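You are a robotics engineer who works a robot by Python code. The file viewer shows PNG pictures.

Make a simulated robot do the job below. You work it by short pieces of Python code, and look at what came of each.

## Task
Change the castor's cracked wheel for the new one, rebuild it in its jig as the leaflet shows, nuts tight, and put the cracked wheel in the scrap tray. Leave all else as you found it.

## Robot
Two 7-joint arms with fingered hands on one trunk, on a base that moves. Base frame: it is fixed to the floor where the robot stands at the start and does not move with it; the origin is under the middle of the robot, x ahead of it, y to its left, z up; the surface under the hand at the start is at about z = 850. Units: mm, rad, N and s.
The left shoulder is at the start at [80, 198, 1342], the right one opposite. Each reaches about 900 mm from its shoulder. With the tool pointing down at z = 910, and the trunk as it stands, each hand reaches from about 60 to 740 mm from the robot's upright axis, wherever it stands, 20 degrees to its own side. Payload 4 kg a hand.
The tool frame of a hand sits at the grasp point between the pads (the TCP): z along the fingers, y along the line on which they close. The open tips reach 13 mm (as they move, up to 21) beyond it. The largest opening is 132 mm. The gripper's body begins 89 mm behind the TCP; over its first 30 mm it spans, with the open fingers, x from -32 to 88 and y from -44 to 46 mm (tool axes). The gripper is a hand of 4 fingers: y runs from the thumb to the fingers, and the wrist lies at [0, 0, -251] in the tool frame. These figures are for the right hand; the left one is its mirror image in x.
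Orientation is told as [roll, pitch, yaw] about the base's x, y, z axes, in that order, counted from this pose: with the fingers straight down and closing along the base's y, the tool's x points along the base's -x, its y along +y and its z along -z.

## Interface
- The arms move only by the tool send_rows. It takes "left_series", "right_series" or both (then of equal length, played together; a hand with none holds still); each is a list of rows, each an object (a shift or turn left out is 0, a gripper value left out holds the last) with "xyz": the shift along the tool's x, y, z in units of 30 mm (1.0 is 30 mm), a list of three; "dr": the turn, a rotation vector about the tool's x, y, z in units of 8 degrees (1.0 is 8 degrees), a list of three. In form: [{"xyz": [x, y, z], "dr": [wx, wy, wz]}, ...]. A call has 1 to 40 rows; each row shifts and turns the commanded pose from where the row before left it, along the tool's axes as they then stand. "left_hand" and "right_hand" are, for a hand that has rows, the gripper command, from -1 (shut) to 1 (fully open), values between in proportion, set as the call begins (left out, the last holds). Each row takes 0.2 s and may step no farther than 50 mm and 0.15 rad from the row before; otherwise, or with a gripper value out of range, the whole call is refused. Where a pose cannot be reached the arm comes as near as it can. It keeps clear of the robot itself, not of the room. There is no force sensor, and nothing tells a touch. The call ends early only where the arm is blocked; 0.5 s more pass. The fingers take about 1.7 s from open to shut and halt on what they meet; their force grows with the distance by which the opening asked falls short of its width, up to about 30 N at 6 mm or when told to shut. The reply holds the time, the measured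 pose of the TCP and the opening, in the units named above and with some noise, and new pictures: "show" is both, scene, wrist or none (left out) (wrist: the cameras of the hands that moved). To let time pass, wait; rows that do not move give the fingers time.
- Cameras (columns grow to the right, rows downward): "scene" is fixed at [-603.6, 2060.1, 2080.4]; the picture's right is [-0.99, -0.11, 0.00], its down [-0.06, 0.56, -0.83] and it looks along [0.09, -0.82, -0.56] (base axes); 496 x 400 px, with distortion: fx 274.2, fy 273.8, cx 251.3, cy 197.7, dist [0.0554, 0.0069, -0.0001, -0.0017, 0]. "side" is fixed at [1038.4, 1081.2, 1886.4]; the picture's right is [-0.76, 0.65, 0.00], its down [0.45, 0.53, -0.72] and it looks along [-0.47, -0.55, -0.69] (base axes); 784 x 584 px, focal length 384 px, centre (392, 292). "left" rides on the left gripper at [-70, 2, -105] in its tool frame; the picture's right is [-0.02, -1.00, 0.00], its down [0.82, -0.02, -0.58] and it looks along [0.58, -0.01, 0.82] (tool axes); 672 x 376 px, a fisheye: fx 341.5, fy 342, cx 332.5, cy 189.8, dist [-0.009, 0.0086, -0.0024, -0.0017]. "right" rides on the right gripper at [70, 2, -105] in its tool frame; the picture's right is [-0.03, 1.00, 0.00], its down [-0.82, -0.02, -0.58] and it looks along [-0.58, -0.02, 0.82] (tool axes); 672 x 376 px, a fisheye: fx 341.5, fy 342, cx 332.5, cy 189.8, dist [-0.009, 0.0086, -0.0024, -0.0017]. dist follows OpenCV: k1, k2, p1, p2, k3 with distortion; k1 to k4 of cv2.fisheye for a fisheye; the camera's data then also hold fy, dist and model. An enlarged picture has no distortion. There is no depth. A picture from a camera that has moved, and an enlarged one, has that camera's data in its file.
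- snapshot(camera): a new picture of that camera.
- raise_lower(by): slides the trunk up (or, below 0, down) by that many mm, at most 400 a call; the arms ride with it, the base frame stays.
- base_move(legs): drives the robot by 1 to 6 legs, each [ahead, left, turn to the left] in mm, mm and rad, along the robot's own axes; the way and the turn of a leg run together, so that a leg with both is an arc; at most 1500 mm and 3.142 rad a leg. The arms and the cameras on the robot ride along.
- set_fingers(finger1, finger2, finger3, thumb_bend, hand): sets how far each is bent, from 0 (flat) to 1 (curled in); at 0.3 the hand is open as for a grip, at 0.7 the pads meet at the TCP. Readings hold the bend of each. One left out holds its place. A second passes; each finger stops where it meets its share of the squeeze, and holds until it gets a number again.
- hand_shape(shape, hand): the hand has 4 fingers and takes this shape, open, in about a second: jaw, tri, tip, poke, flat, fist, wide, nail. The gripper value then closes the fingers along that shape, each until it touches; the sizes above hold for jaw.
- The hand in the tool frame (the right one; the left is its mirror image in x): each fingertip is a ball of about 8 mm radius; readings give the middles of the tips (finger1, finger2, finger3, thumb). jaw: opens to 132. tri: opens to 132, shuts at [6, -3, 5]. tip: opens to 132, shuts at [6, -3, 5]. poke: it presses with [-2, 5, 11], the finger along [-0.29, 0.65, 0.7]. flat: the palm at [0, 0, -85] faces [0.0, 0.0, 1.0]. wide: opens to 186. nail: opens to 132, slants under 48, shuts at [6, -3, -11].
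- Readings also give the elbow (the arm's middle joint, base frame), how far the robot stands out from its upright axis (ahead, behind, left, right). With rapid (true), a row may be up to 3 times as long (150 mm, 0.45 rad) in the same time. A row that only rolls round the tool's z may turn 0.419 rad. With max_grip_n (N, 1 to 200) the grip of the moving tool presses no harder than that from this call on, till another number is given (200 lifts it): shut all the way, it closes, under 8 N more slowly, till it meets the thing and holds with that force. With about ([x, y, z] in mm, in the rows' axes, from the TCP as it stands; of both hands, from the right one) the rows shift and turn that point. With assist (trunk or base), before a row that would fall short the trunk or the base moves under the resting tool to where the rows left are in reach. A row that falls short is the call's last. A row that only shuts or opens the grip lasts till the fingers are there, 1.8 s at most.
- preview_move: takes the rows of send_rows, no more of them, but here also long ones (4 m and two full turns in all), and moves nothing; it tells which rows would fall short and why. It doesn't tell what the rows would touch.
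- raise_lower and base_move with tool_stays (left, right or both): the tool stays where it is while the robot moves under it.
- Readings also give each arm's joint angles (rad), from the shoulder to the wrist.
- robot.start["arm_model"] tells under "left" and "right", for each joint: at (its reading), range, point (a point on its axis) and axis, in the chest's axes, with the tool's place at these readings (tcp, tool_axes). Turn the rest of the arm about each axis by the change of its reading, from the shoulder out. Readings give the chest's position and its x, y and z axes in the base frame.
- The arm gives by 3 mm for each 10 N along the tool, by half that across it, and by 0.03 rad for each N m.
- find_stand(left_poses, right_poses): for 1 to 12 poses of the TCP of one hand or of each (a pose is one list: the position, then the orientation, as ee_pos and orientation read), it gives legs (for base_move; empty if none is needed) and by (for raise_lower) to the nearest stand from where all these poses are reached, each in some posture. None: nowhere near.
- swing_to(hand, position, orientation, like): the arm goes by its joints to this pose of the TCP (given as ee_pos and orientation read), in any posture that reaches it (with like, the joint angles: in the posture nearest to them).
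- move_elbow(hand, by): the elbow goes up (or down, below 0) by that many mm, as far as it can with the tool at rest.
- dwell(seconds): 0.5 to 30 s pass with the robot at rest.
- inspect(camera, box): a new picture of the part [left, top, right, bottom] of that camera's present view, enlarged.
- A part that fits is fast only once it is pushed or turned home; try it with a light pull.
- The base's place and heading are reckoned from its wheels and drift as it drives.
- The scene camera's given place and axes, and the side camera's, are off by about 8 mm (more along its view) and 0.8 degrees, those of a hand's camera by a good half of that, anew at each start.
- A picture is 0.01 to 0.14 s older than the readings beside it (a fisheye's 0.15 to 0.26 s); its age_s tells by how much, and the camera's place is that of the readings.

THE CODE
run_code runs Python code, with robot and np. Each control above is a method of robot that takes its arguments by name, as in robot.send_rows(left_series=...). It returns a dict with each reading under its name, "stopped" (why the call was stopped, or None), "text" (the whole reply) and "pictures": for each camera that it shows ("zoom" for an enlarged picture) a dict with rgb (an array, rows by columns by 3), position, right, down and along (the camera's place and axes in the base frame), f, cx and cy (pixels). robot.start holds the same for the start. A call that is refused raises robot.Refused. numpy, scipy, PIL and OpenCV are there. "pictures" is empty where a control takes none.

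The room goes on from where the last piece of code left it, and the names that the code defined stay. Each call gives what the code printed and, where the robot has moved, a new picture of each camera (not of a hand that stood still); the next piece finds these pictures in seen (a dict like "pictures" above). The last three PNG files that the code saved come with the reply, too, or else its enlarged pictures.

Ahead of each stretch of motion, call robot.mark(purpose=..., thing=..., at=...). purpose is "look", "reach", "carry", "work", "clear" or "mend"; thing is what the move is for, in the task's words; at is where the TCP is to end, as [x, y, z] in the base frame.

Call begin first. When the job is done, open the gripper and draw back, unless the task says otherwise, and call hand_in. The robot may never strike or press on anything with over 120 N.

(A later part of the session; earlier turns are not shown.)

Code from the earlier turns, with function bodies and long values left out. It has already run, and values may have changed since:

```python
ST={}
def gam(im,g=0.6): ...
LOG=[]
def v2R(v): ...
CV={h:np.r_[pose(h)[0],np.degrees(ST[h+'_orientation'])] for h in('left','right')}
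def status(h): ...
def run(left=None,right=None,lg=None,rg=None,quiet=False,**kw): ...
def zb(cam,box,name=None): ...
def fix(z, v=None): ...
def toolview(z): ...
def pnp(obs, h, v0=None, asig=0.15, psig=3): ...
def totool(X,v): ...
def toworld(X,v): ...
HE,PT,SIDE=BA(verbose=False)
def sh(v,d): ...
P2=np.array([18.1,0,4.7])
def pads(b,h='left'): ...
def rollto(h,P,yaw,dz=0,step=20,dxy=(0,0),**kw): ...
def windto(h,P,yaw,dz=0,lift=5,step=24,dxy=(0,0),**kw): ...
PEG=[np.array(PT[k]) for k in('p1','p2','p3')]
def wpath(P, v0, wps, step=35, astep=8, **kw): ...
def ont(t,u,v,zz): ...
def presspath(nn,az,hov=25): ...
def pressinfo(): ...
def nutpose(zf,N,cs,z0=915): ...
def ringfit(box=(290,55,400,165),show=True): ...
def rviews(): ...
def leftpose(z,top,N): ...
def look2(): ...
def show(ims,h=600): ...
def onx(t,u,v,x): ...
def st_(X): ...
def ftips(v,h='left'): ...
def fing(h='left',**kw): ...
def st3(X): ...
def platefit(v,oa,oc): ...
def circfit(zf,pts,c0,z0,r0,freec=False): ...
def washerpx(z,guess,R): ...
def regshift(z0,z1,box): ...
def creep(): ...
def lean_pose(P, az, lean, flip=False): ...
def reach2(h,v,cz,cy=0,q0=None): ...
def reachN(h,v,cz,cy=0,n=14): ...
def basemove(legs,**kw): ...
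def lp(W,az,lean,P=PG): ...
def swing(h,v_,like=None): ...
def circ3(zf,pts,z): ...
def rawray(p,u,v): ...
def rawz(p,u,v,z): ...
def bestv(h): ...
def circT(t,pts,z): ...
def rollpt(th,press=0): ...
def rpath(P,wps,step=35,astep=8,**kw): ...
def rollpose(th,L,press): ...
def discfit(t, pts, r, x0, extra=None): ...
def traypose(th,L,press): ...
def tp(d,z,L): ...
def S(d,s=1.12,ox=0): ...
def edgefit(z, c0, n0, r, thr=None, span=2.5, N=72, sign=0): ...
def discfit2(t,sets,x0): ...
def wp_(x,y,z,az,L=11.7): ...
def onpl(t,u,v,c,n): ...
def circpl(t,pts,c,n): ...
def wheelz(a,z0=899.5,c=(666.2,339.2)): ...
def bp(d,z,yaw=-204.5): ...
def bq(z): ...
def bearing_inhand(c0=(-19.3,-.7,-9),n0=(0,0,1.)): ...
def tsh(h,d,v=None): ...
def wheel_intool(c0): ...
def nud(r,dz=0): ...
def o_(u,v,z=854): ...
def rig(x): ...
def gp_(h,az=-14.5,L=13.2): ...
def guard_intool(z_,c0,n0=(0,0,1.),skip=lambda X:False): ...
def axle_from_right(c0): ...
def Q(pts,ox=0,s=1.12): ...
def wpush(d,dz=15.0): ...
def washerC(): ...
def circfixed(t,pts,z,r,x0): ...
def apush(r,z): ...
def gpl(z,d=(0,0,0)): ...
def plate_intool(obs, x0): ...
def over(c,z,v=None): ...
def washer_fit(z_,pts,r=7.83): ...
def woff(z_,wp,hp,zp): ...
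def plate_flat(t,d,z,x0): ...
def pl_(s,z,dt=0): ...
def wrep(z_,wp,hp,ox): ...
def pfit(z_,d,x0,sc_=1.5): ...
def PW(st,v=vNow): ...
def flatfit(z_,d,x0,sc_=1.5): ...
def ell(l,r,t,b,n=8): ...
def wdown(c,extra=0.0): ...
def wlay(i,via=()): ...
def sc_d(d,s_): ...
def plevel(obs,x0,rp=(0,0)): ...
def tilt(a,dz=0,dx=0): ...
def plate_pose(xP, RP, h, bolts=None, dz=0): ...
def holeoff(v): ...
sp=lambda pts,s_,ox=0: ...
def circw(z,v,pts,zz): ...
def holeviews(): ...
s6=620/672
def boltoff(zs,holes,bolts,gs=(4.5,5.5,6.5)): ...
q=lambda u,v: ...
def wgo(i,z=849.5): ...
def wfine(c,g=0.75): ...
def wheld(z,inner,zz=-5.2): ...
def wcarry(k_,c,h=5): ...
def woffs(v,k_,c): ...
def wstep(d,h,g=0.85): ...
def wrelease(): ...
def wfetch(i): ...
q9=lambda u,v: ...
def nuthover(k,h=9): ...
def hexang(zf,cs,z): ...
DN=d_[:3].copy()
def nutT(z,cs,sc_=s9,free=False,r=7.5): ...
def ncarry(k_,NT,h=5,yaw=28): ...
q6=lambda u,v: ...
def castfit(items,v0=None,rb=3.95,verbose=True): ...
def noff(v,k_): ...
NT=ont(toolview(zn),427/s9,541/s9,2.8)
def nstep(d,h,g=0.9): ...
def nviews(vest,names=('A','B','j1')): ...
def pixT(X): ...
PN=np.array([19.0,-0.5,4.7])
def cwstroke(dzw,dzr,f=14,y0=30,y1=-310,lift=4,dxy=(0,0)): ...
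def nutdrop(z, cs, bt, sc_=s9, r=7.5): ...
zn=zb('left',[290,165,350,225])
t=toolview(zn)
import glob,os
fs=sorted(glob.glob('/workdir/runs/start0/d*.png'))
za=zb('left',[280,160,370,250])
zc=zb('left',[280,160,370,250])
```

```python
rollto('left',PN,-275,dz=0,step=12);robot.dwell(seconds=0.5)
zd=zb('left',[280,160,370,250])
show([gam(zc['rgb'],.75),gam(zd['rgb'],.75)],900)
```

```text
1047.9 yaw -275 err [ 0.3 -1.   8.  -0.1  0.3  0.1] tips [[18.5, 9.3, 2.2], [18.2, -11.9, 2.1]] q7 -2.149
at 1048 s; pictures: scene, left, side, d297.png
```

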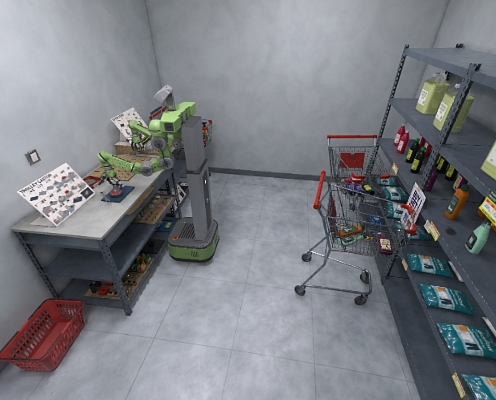

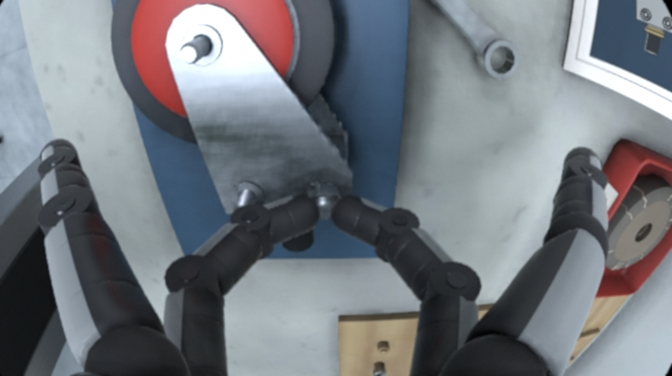

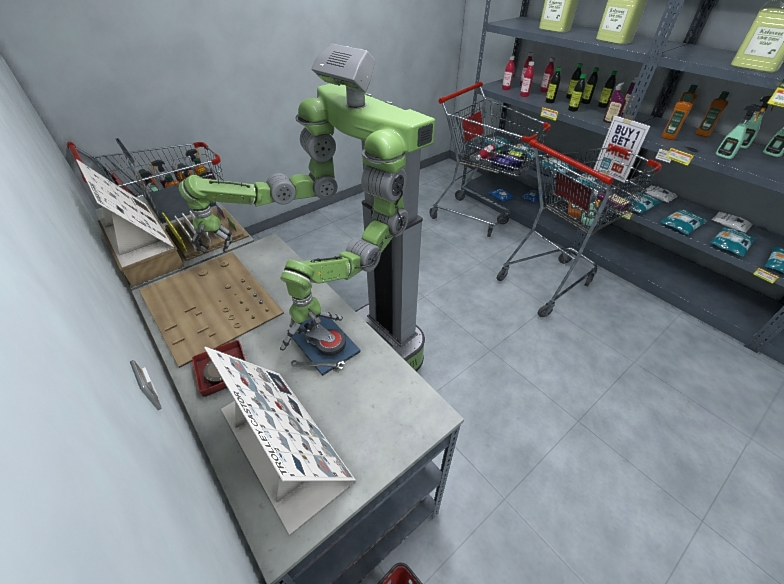

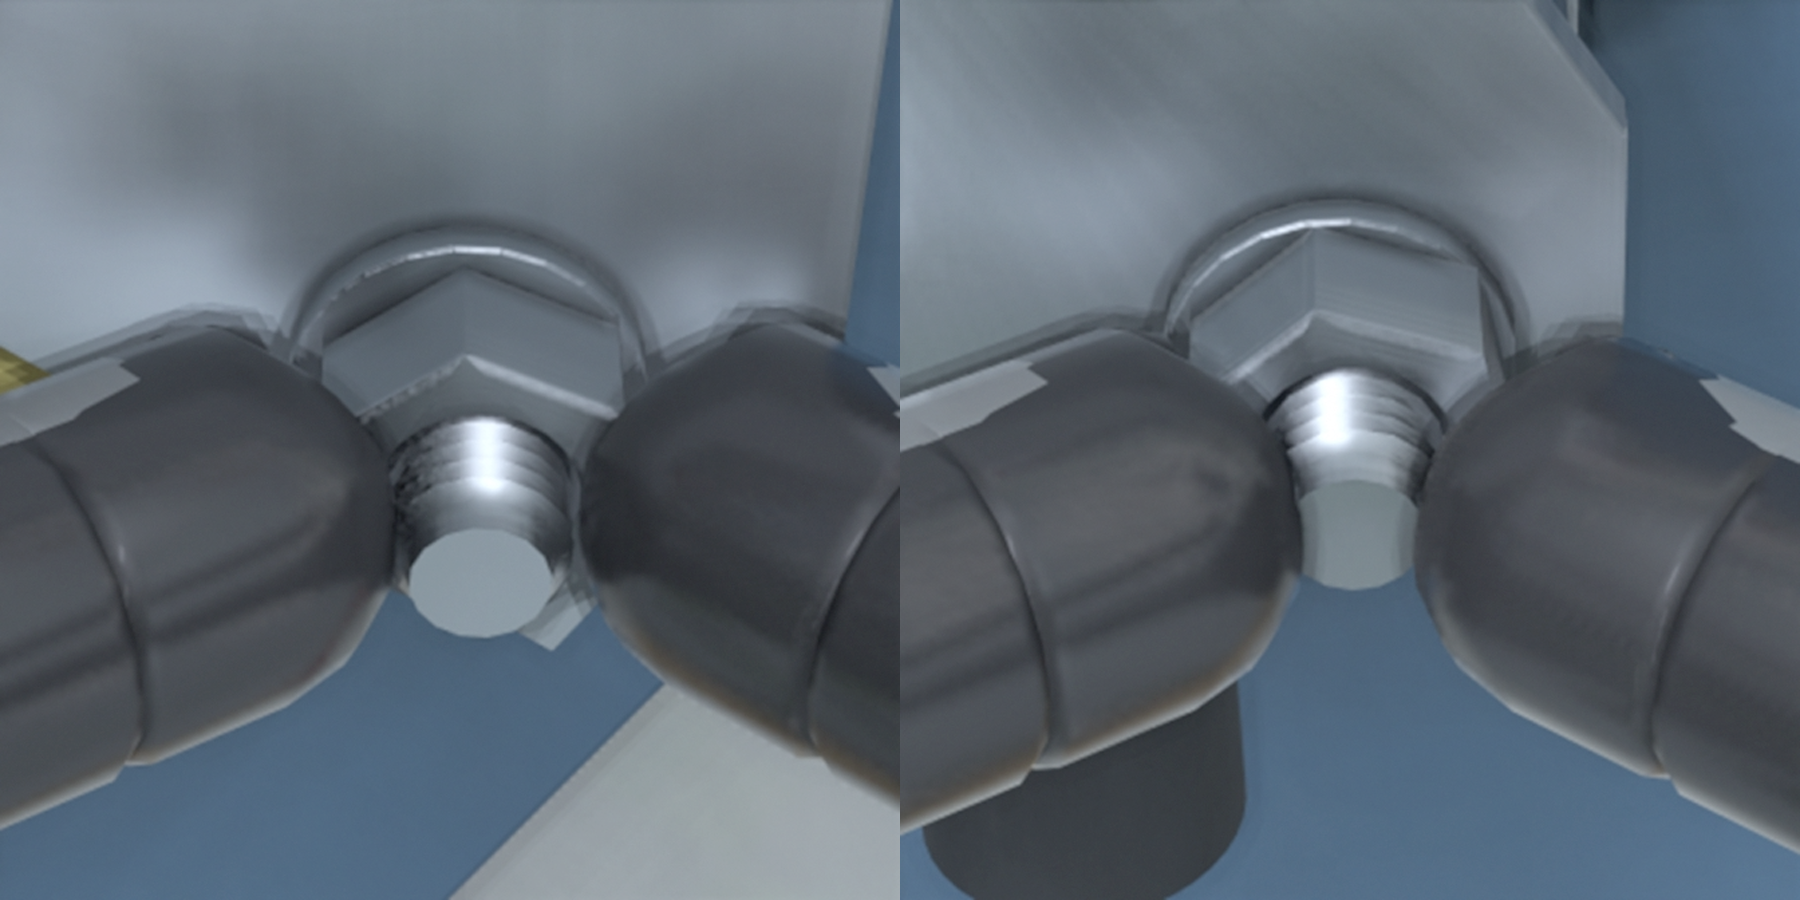

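```python
robot.mark(purpose='clear',thing='nut on bolt C',at=list(CV['left'][:3].round(1)))
pads(0.625);robot.dwell(seconds=0.5)
zn=zb('left',[295,165,355,225]);show([gam(zn['rgb'],.75)],1008);print(status('left'))
```

```text
1049.6 pads [[18.3, 17.0, 2.6], [17.6, -21.6, 3.9]]
l cmd [ 707.6  287.4  914.7    0.     0.  -275. ] err [ 1.34 -2.1   4.89  0.    0.11  0.49] camerr [ 3.94 -2.11  4.1  -0.01  0.08  0.66] w 192.4 q [0.234, -0.188, 1.196, 1.056, 1.309, -2.869, -2.143] chestz 1284.1
at 1050 s; pictures: scene, side, d298.png
```

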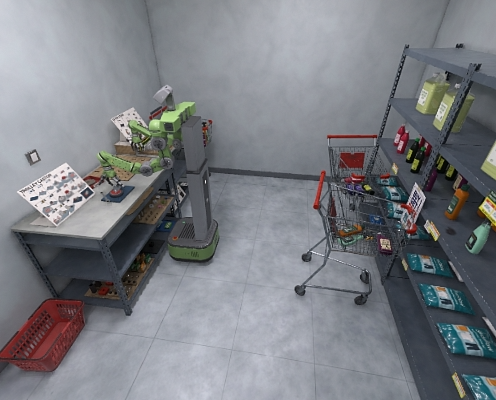

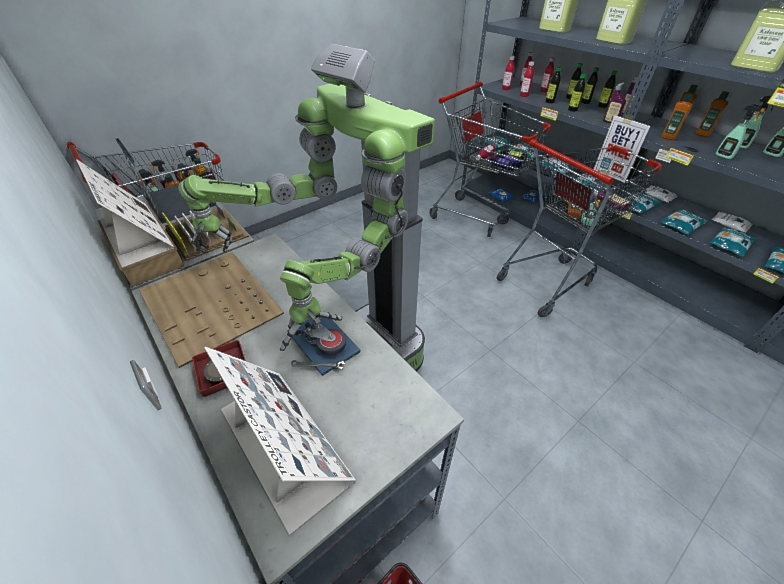

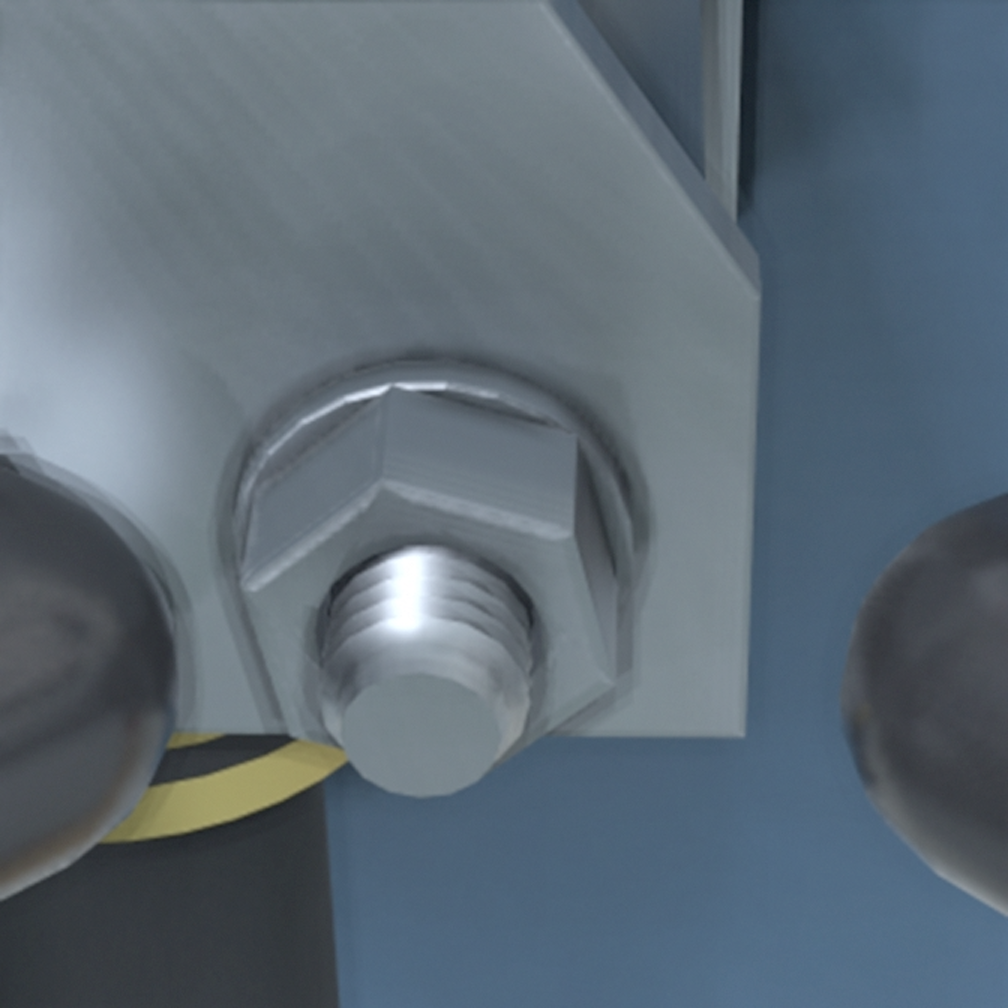

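```python
nutdrop(zn,[(383,484),(572,538),(613,681),(244,586)],(422,735),sc_=1.5)
t=toolview(zn)
for uv in [(393,387),(578,434),(257,490)]:
    print(uv,[ont(t,uv[0]/1.5,uv[1]/1.5,z_).round(2) for z_ in (14,)])
print(nuthover(1,9));print(PT.keys())
print([l for l in LOG[-3:]][0][:1500])
```

```text
nut top in tool [19.39  1.58  8.29] ang -13.3 tilt [0. 0.] res 0.15
bolt top in tool [19.39  1.62  2.25] nut top below bolt top 6.04
(393, 387) [array([11.56,  3.25, 14.  ])]
(578, 434) [array([13.58, -4.05, 14.  ])]
(257, 490) [array([16.72,  8.69, 14.  ])]
[766.225 -11.332 879.936   0.      0.    -20.   ]
dict_keys(['A', 'B', 'C', 'E', 'G', 'br1', 'br2', 'br3', 'j1', 'j2', 'j3', 'p1', 'p2', 'p3', 'p4', 'p5', 'p6', 'p7', 'pl1', 'pl2', 'pl3', 'ring', 't13', 'tipA', 'tipB', '_B', 'n0', 'n1', 'n2'])
time_s: 1043.5
left_ee_pos: [701.2, 247.7, 920.2]
left_orientation: [-0.001, 0.001, -1.947]
left_grip_width: 192.4
left_shape: fingers
left_bend: [0.0, 0.63, 0.63, 0.25]
left_fingertips: [[-18.0, 105.0, -15.3], [18.0, 19.8, 5.1], [16.7, -19.7, 5.0], [-18.4, -102.4, -11.6]]
left_joint angles: [0.147, -0.374, 1.543, 0.808, 1.072, -2.608, 0.552]
left_elbow: [408.8, 207.3, 1084.5]
right_ee_pos: [771.9, -293.2, 964.5]
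right_orientation: [-0.006, 0.072, -2.177]
right_grip_width: 61.3
right_shape: nail
right_bend: [0.52, 0.52, 0.52, 0.4]
right_fingertips: [[18.5, 38.4, -1.6], [-18.0, 38.7, -2.0], [-18.1, -39.2, -2.0], [18.8, -39.2, -1.5]]
right_joint angles: [0.222, 0.033, 1.497, 0.419, 1.054, -2.492, 1.386]
right_elbow: [468.3, -241.0, 1134.6]
left joints allow a turn about the tool's z of: [3.665, -2.443]
trunk travel left (down, up): [-688.0, 152.0]
robot x, y, heading: [223.8, -7.2, -0.011]
stands out: [628.0, 275.0, 316.0, 364.0]
chest position: [223.5, -4.7, 1274.1]
chest axes: [[1.0, -0.0042, -0.0022], [0.0042, 1.0, 0.0001], [0.0022, -0.0001, 1.0]]
at 1050 s; pictures: none, as the robot has not moved
```

```python
YP=-41.5;PEG[1][:2]=[750.0,-8.1]
v=nuthover(1,9);W0=toworld(P2,CV['left']);W1=toworld(P2,v)
wps=[np.r_[W0+[0,0,14],0,0,-268],np.r_[W0+[8,-40,30],0,0,-225],np.r_[W1[0]-5,W1[1]+70,925,0,0,-80],np.r_[W1[0],W1[1]+6,W1[2]+16,0,0,-45],np.r_[W1,0,0,YP]]
p=wpath(P2,CV['left'],wps,step=40,astep=19)
print(len(p));print(np.array(p).round(0))
for k_ in ['p5','p6','p7','n0','n1','n2']:print(k_,PT[k_])
```

```text
14
[[ 705.  287.  930.    0.    0. -266.]
 [ 702.  273.  940.    0.    0. -248.]
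 [ 701.  248.  945.    0.    0. -229.]
 [ 701.  224.  945.    0.    0. -211.]
 [ 703.  200.  944.    0.    0. -192.]
 [ 707.  176.  943.    0.    0. -174.]
 [ 713.  151.  942.    0.    0. -155.]
 [ 720.  125.  939.    0.    0. -137.]
 [ 729.  100.  937.    0.    0. -118.]
 [ 738.   74.  934.    0.    0.  -99.]
 [ 747.   48.  930.    0.    0.  -81.]
 [ 756.   18.  920.    0.    0.  -62.]
 [ 762.  -11.  898.    0.    0.  -46.]
 [ 763.  -17.  880.    0.    0.  -41.]]
p5 [805.783  40.401 868.875]
p6 [804.952  -9.527 868.648]
p7 [803.862 -59.5   868.502]
n0 [750.837  41.503 871.3  ]
n1 [749.744  -8.239 871.3  ]
n2 [748.407 -58.284 871.3  ]
at 1050 s; pictures: none, as the robot has not moved
```

```python
robot.mark(purpose='reach',thing='second nut on its peg',at=list(v[:3].round(1)))
p=wpath(P2,CV['left'],wps,step=36,astep=19)
run(left=p+[p[-1],p[-1]],rapid=True,max_grip_n=12)
s_=robot.snapshot(camera='left')['pictures']['left']
vest=np.r_[CV['left'][:3]+DN,CV['left'][3:]]
zs=[]
for k_ in ['p5','p6','p7','n0']:
    u,v_=pixT(totool(PT[k_],vest));print(k_,round(u),round(v_))
zn=zb('left',[285,150,365,230]);show([gam(zn['rgb'],.75),s_['rgb']],620)
```

```text
1054.4 l cmd [763.  -17.  879.9   0.    0.  -41.5] err [ 4.87 -0.3   5.86  0.06  0.17  0.25] camerr [4.93 2.1  5.05 0.07 0.16 0.07] w 194.7 q [-0.419, 0.185, 1.328, 0.164, 0.698, -2.068, 1.97] chestz 1281.5
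p5 164 177
p6 232 108
p7 333 23
n0 247 250
at 1054 s; pictures: scene, left, side, d299.png
```

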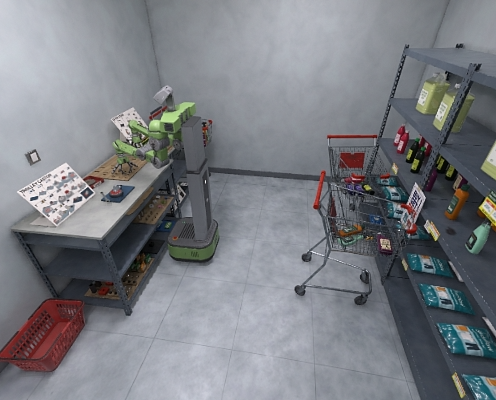

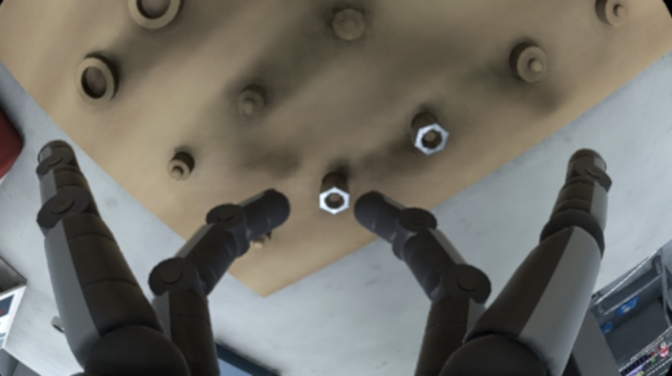

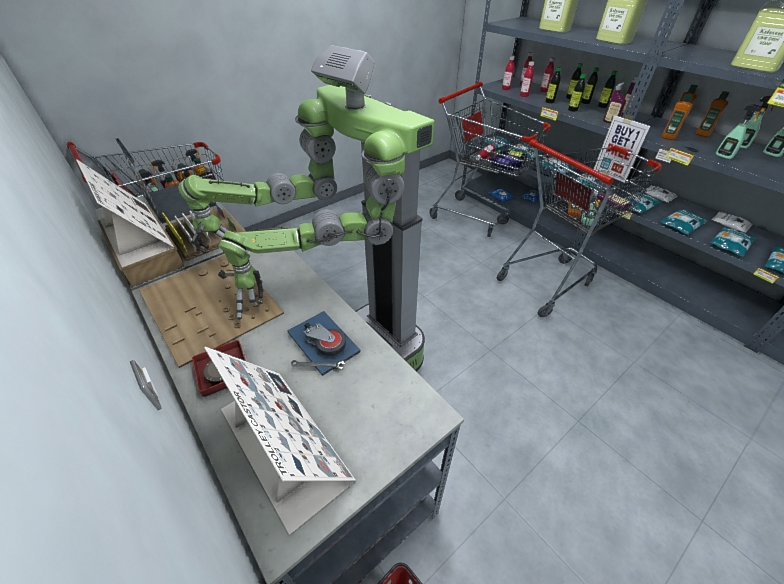

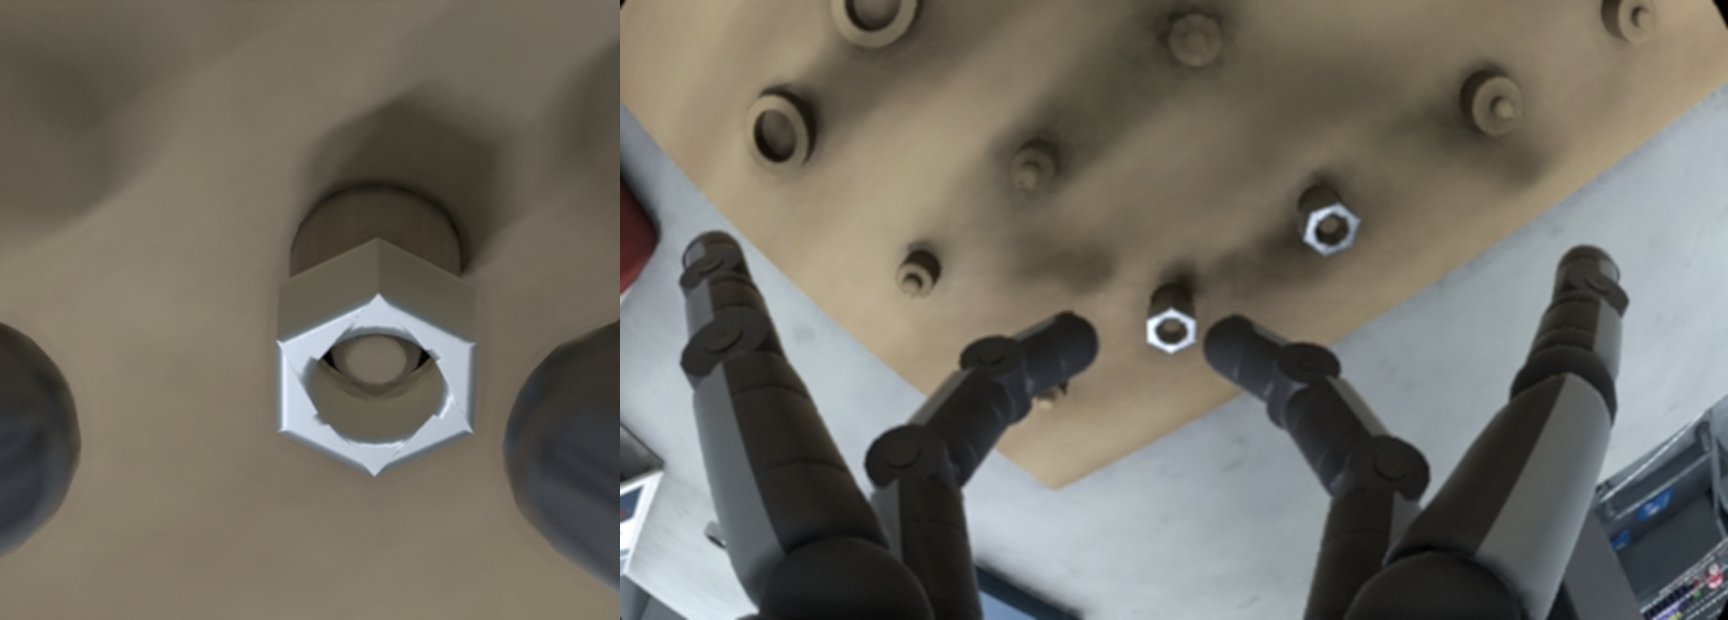

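```python
x=nutT(zn,[(378,294),(476,343),(474,433),(374,476),(278,431),(277,342)],sc_=s6)
za=zb('left',[165,150,195,180]);zb_=zb('left',[235,88,265,118]);zc=zb('left',[410,118,450,158])
show([gam(za['rgb'],.7),gam(zb_['rgb'],.7),gam(zc['rgb'],.7)],620);print(ST['left_fingertips'])
```

```text
nut top in tool [20.4  -5.59 13.81] ang -1.1 tilt [0. 0.] res 0.07
[[-18.2, 105.9, -15.9], [17.2, 21.2, 4.5], [18.2, -21.3, 5.1], [-18.0, -104.0, -13.6]]
at 1054 s; pictures: d300.png
```

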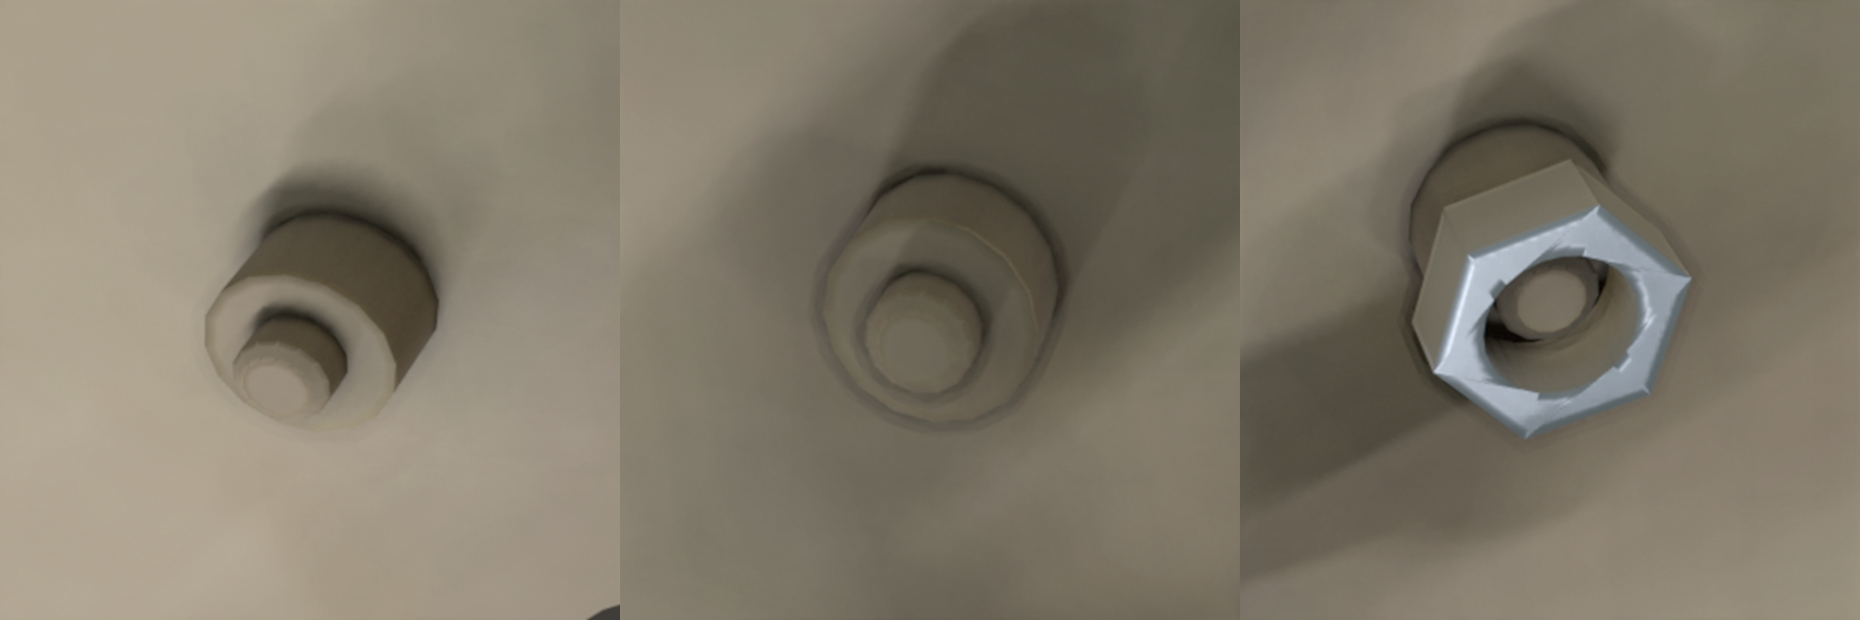

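```python
vv=pnp([(za,{'p5':q6(274,383)}),(zb_,{'p6':q6(919-620,347)}),(zc,{'n2':q6(1563-1240,323)}),(zn,{'n1':q6(376,385)})],'left')
print(totool(PT['n1'],vv).round(2))
zf=fix(zc,vv);print(hexang(zf,[q6(u-1240,v_) for u,v_ in [(1598,206),(1691,278),(1648,393),(1526,438),(1433,372),(1470,258)]],871.3))
zf=fix(zn,vv);print(hexang(zf,[q6(*a) for a in [(378,294),(476,343),(474,433),(374,476),(278,431),(277,342)]],871.3))
```

```text
pnp [767.74 -16.66 883.88   0.03   0.12 -41.14] d [4.72 0.33 3.94 0.03 0.12 0.36] res 0.285
[19.07 -5.51 12.61]
(array([748.5, -58.1, 871.3]), np.float64(14.3), np.float64(7.37))
(array([749.4,  -8. , 871.3]), np.float64(20.0), np.float64(7.43))
at 1054 s; pictures: none, as the robot has not moved
```

```python
v0=CV['left'].copy();d=v2R(v0)@np.array([0.3,-5.0,10.0]);print(d)
v=sh(v0,d);m=(v0+v)/2;m[:2]=v[:2]
robot.mark(purpose='reach',thing='second nut on its peg',at=list(v[:3].round(1)))
run(left=[m,v,v,v])
zn=zb('left',[280,160,370,250]);show([gam(zn['rgb'],.75)],900)
```

```text
[ -3.538  -3.546 -10.   ]
1055.3 l cmd [759.5 -20.5 869.9   0.    0.  -41.5] err [2.91 0.64 5.86 0.06 0.17 0.25] camerr [3.5  0.44 6.26 0.06 0.08 0.29] w 194.7 q [-0.429, 0.166, 1.319, 0.188, 0.695, -2.063, 1.979] chestz 1276.5
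at 1055 s; pictures: scene, left, side, d301.png
```

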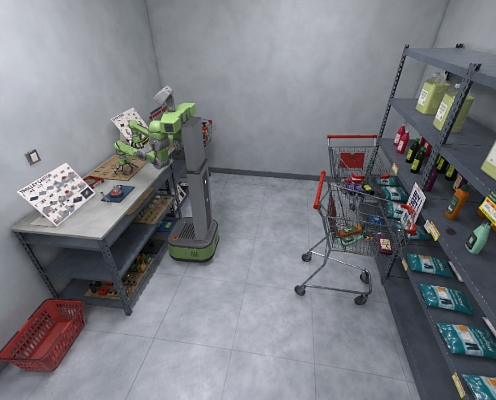

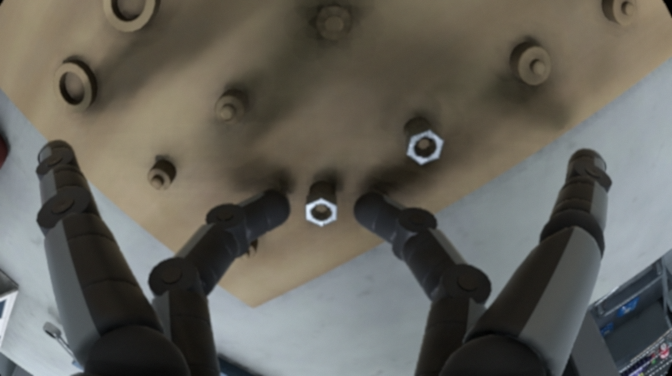

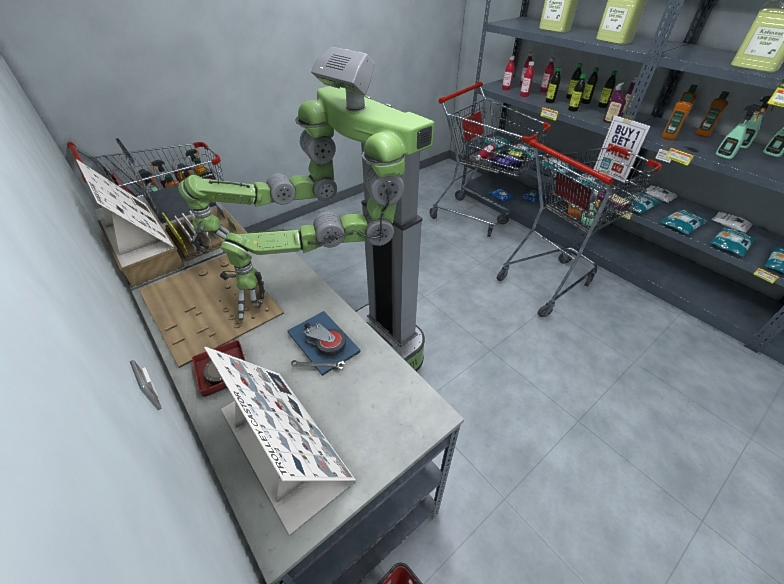

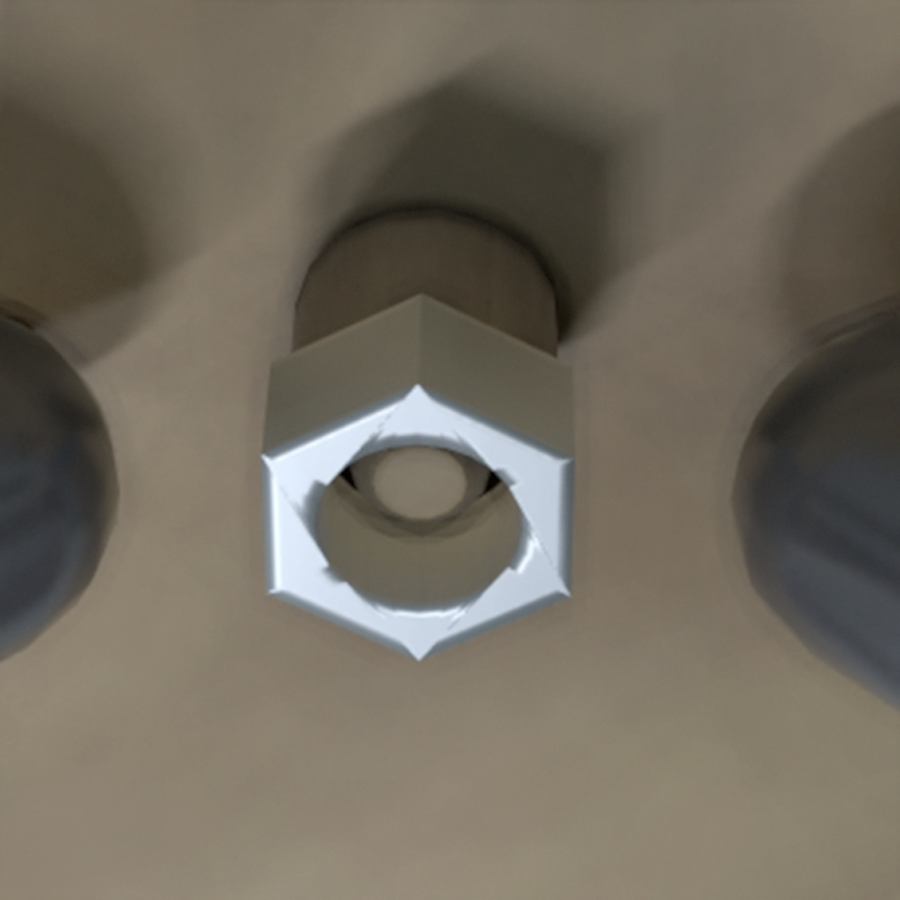

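```python
x=nutT(zn,[(418,384),(574,458),(571,598),(419,662),(266,594),(261,454)])
if abs(x[0]-19.2)<1.3 and abs(x[1]+0.4)<1.0 and abs(x[2]-2.9)<1.3:
    pads(0.75)
    z1=zb('left',[280,160,370,250])
    v=sh(CV['left'],[0,0,14])
    robot.mark(purpose='carry',thing='second nut off its peg',at=list(v[:3].round(1)))
    run(left=[sh(CV['left'],[0,0,5]),v,v,v])
    zn=zb('left',[280,160,370,250]);show([gam(z1['rgb'],.75),gam(zn['rgb'],.75)],900)
```

```text
nut top in tool [17.51 -0.06  1.88] ang -0.8 tilt [0. 0.] res 0.04
at 1055 s; pictures: none, as the robot has not moved
```

```python
v0=CV['left'].copy();d=v2R(v0)@np.array([-1.6,0.3,-0.8]);v=sh(v0,d)
run(left=[v,v,v])
zn=zb('left',[280,160,370,250]);show([gam(zn['rgb'],.75)],900)
```

```text
1056.0 l cmd [760.9 -21.4 870.7   0.    0.  -41.5] err [ 2.31 -0.82  4.76  0.06  0.17  0.25] camerr [ 5.34 -0.31  5.05 -0.06  0.23  0.17] w 194.7 q [-0.429, 0.178, 1.309, 0.185, 0.693, -2.061, 1.979] chestz 1276.5
at 1056 s; pictures: scene, side, d302.png
```

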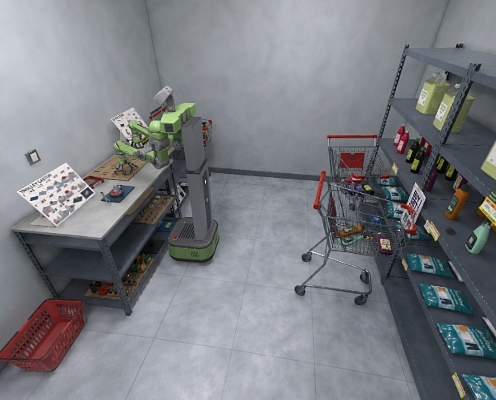

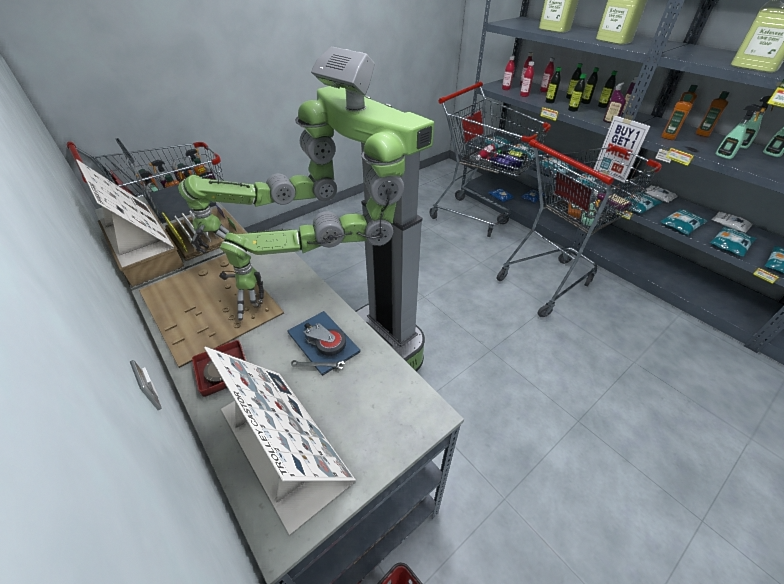

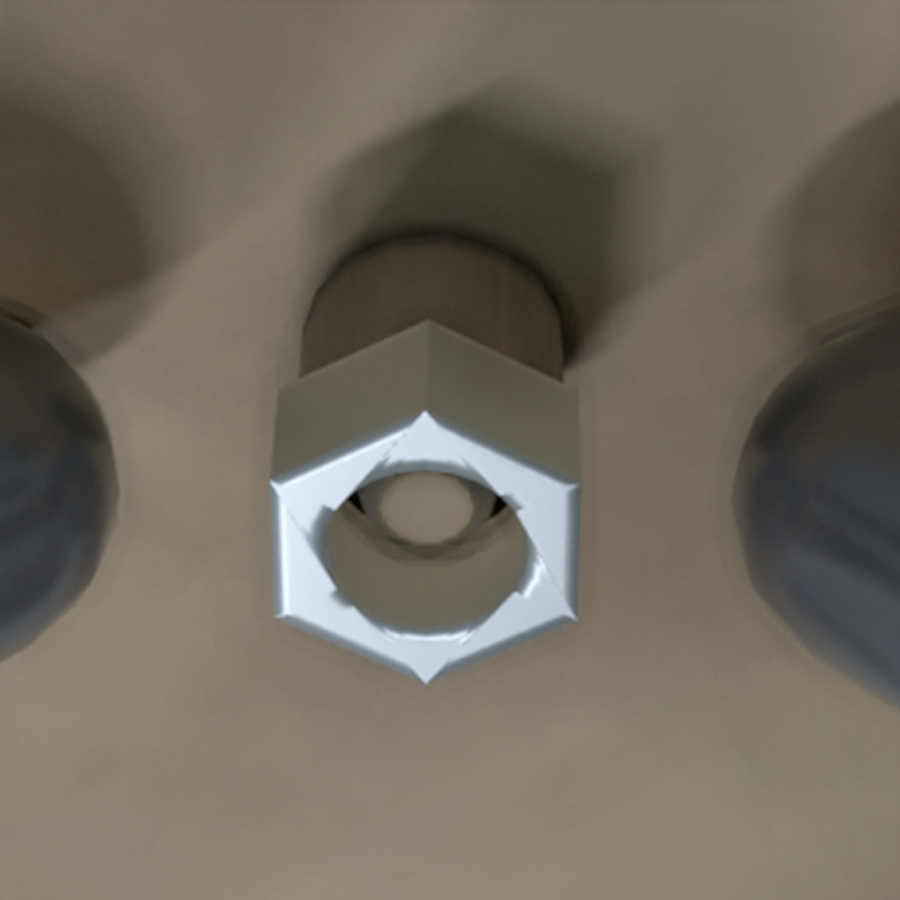

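```python
x=nutT(zn,[(426,410),(580,484),(578,620),(426,685),(275,617),(270,482)])
if abs(x[0]-19.2)<1.3 and abs(x[1]+0.4)<1.0 and abs(x[2]-2.9)<1.3:
    pads(0.75)
    z1=zb('left',[280,160,370,250])
    v=sh(CV['left'],[0,0,14])
    robot.mark(purpose='carry',thing='second nut off its peg',at=list(v[:3].round(1)))
    run(left=[sh(CV['left'],[0,0,5]),v,v,v])
    zn=zb('left',[280,160,370,250]);show([gam(z1['rgb'],.75),gam(zn['rgb'],.75)],900)
```

```text
nut top in tool [19.24 -0.38  2.36] ang -0.9 tilt [0. 0.] res 0.06
  1057.1 pads [[17.4, 12.6, 3.0], [17.8, -12.6, 3.2]]
1058.0 l cmd [760.9 -21.4 884.7   0.    0.  -41.5] err [ 3.71 -0.02  5.06  0.06  0.17  0.25] camerr [ 4.22 -0.17  4.63 -0.08  0.14  0.2 ] w 194.7 q [-0.429, 0.182, 1.346, 0.169, 0.714, -2.094, 1.998] chestz 1276.5
at 1058 s; pictures: scene, left, side, d303.png
```

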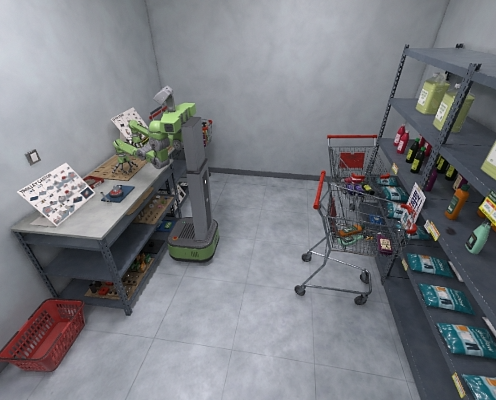

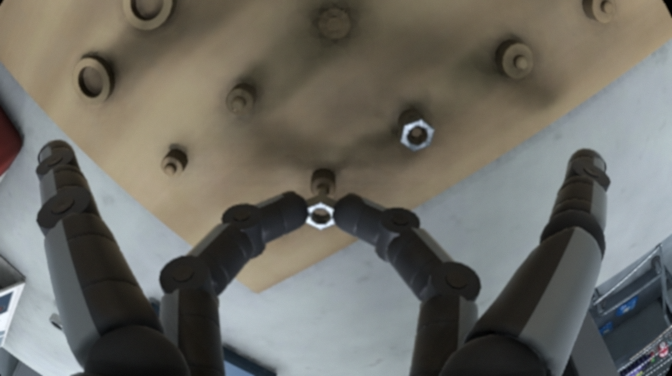

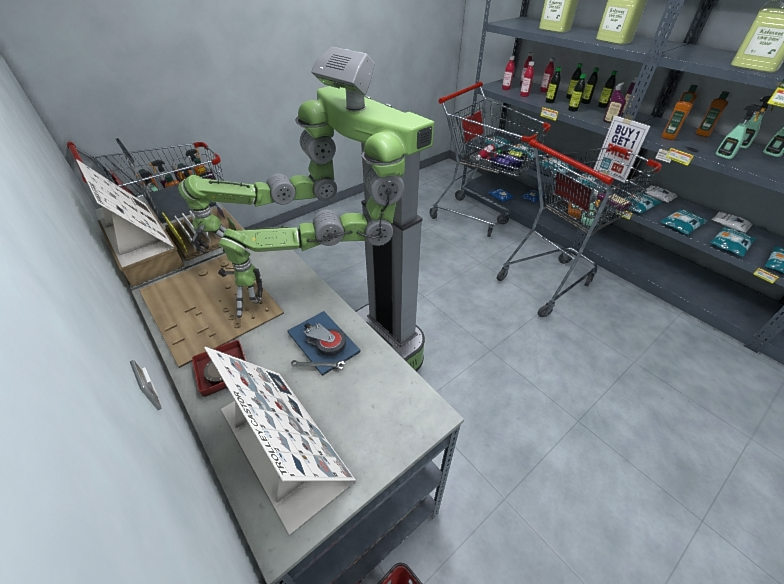

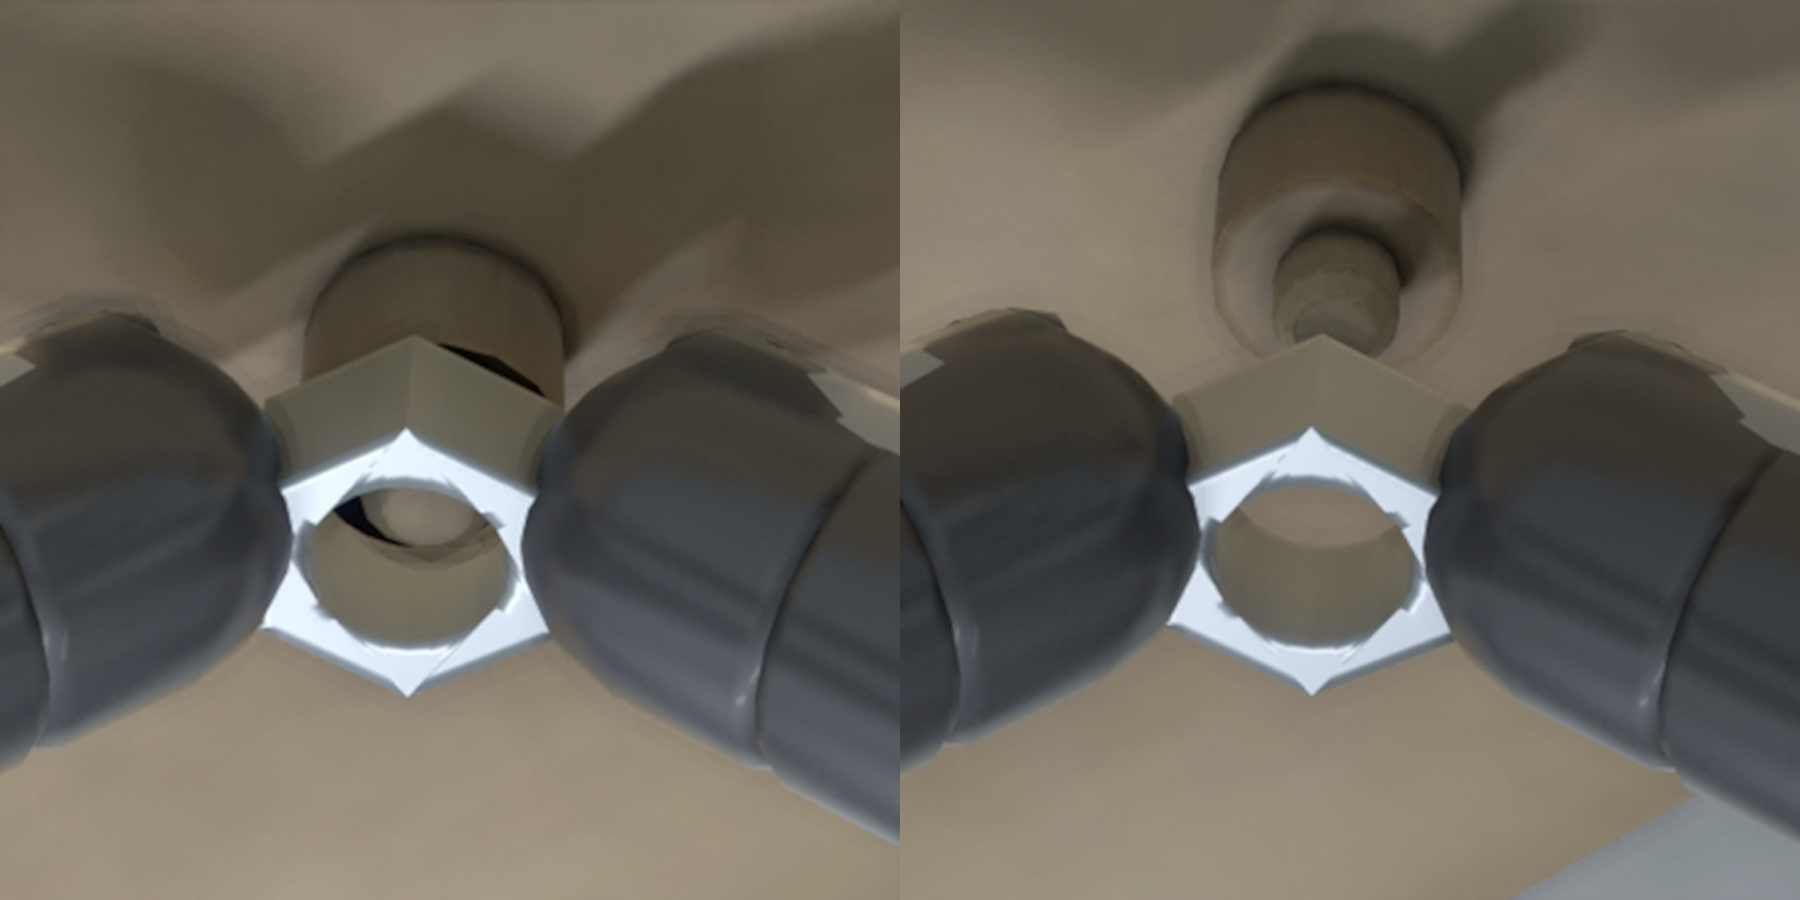

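```python
t=toolview(zn);print('old NT',NT)
NT=(ont(t,*q9(411,427),1.5)+ont(t,*q9(411,696),1.5))/2;print(NT,np.linalg.norm(ont(t,*q9(411,427),1.5)-ont(t,*q9(411,696),1.5))/2)
z,s_=ncarry('B',NT,h=5,yaw=28)
```

```text
old NT [19.014 -0.415  2.8  ]
[19.299  0.219  1.5  ] 7.373225868801371
1061.6 l cmd [688.5 279.8 929.8   0.    0.   28. ] err [ 0.89 -1.84  5.16  0.   -0.06  0.42] camerr [ 3.45 -2.51  3.55 -0.01 -0.26  0.33] w 194.7 q [0.223, -0.426, 1.648, 0.75, 1.054, -2.588, 2.901] chestz 1277.5
at 1062 s; pictures: scene, left, side, d304.png
```

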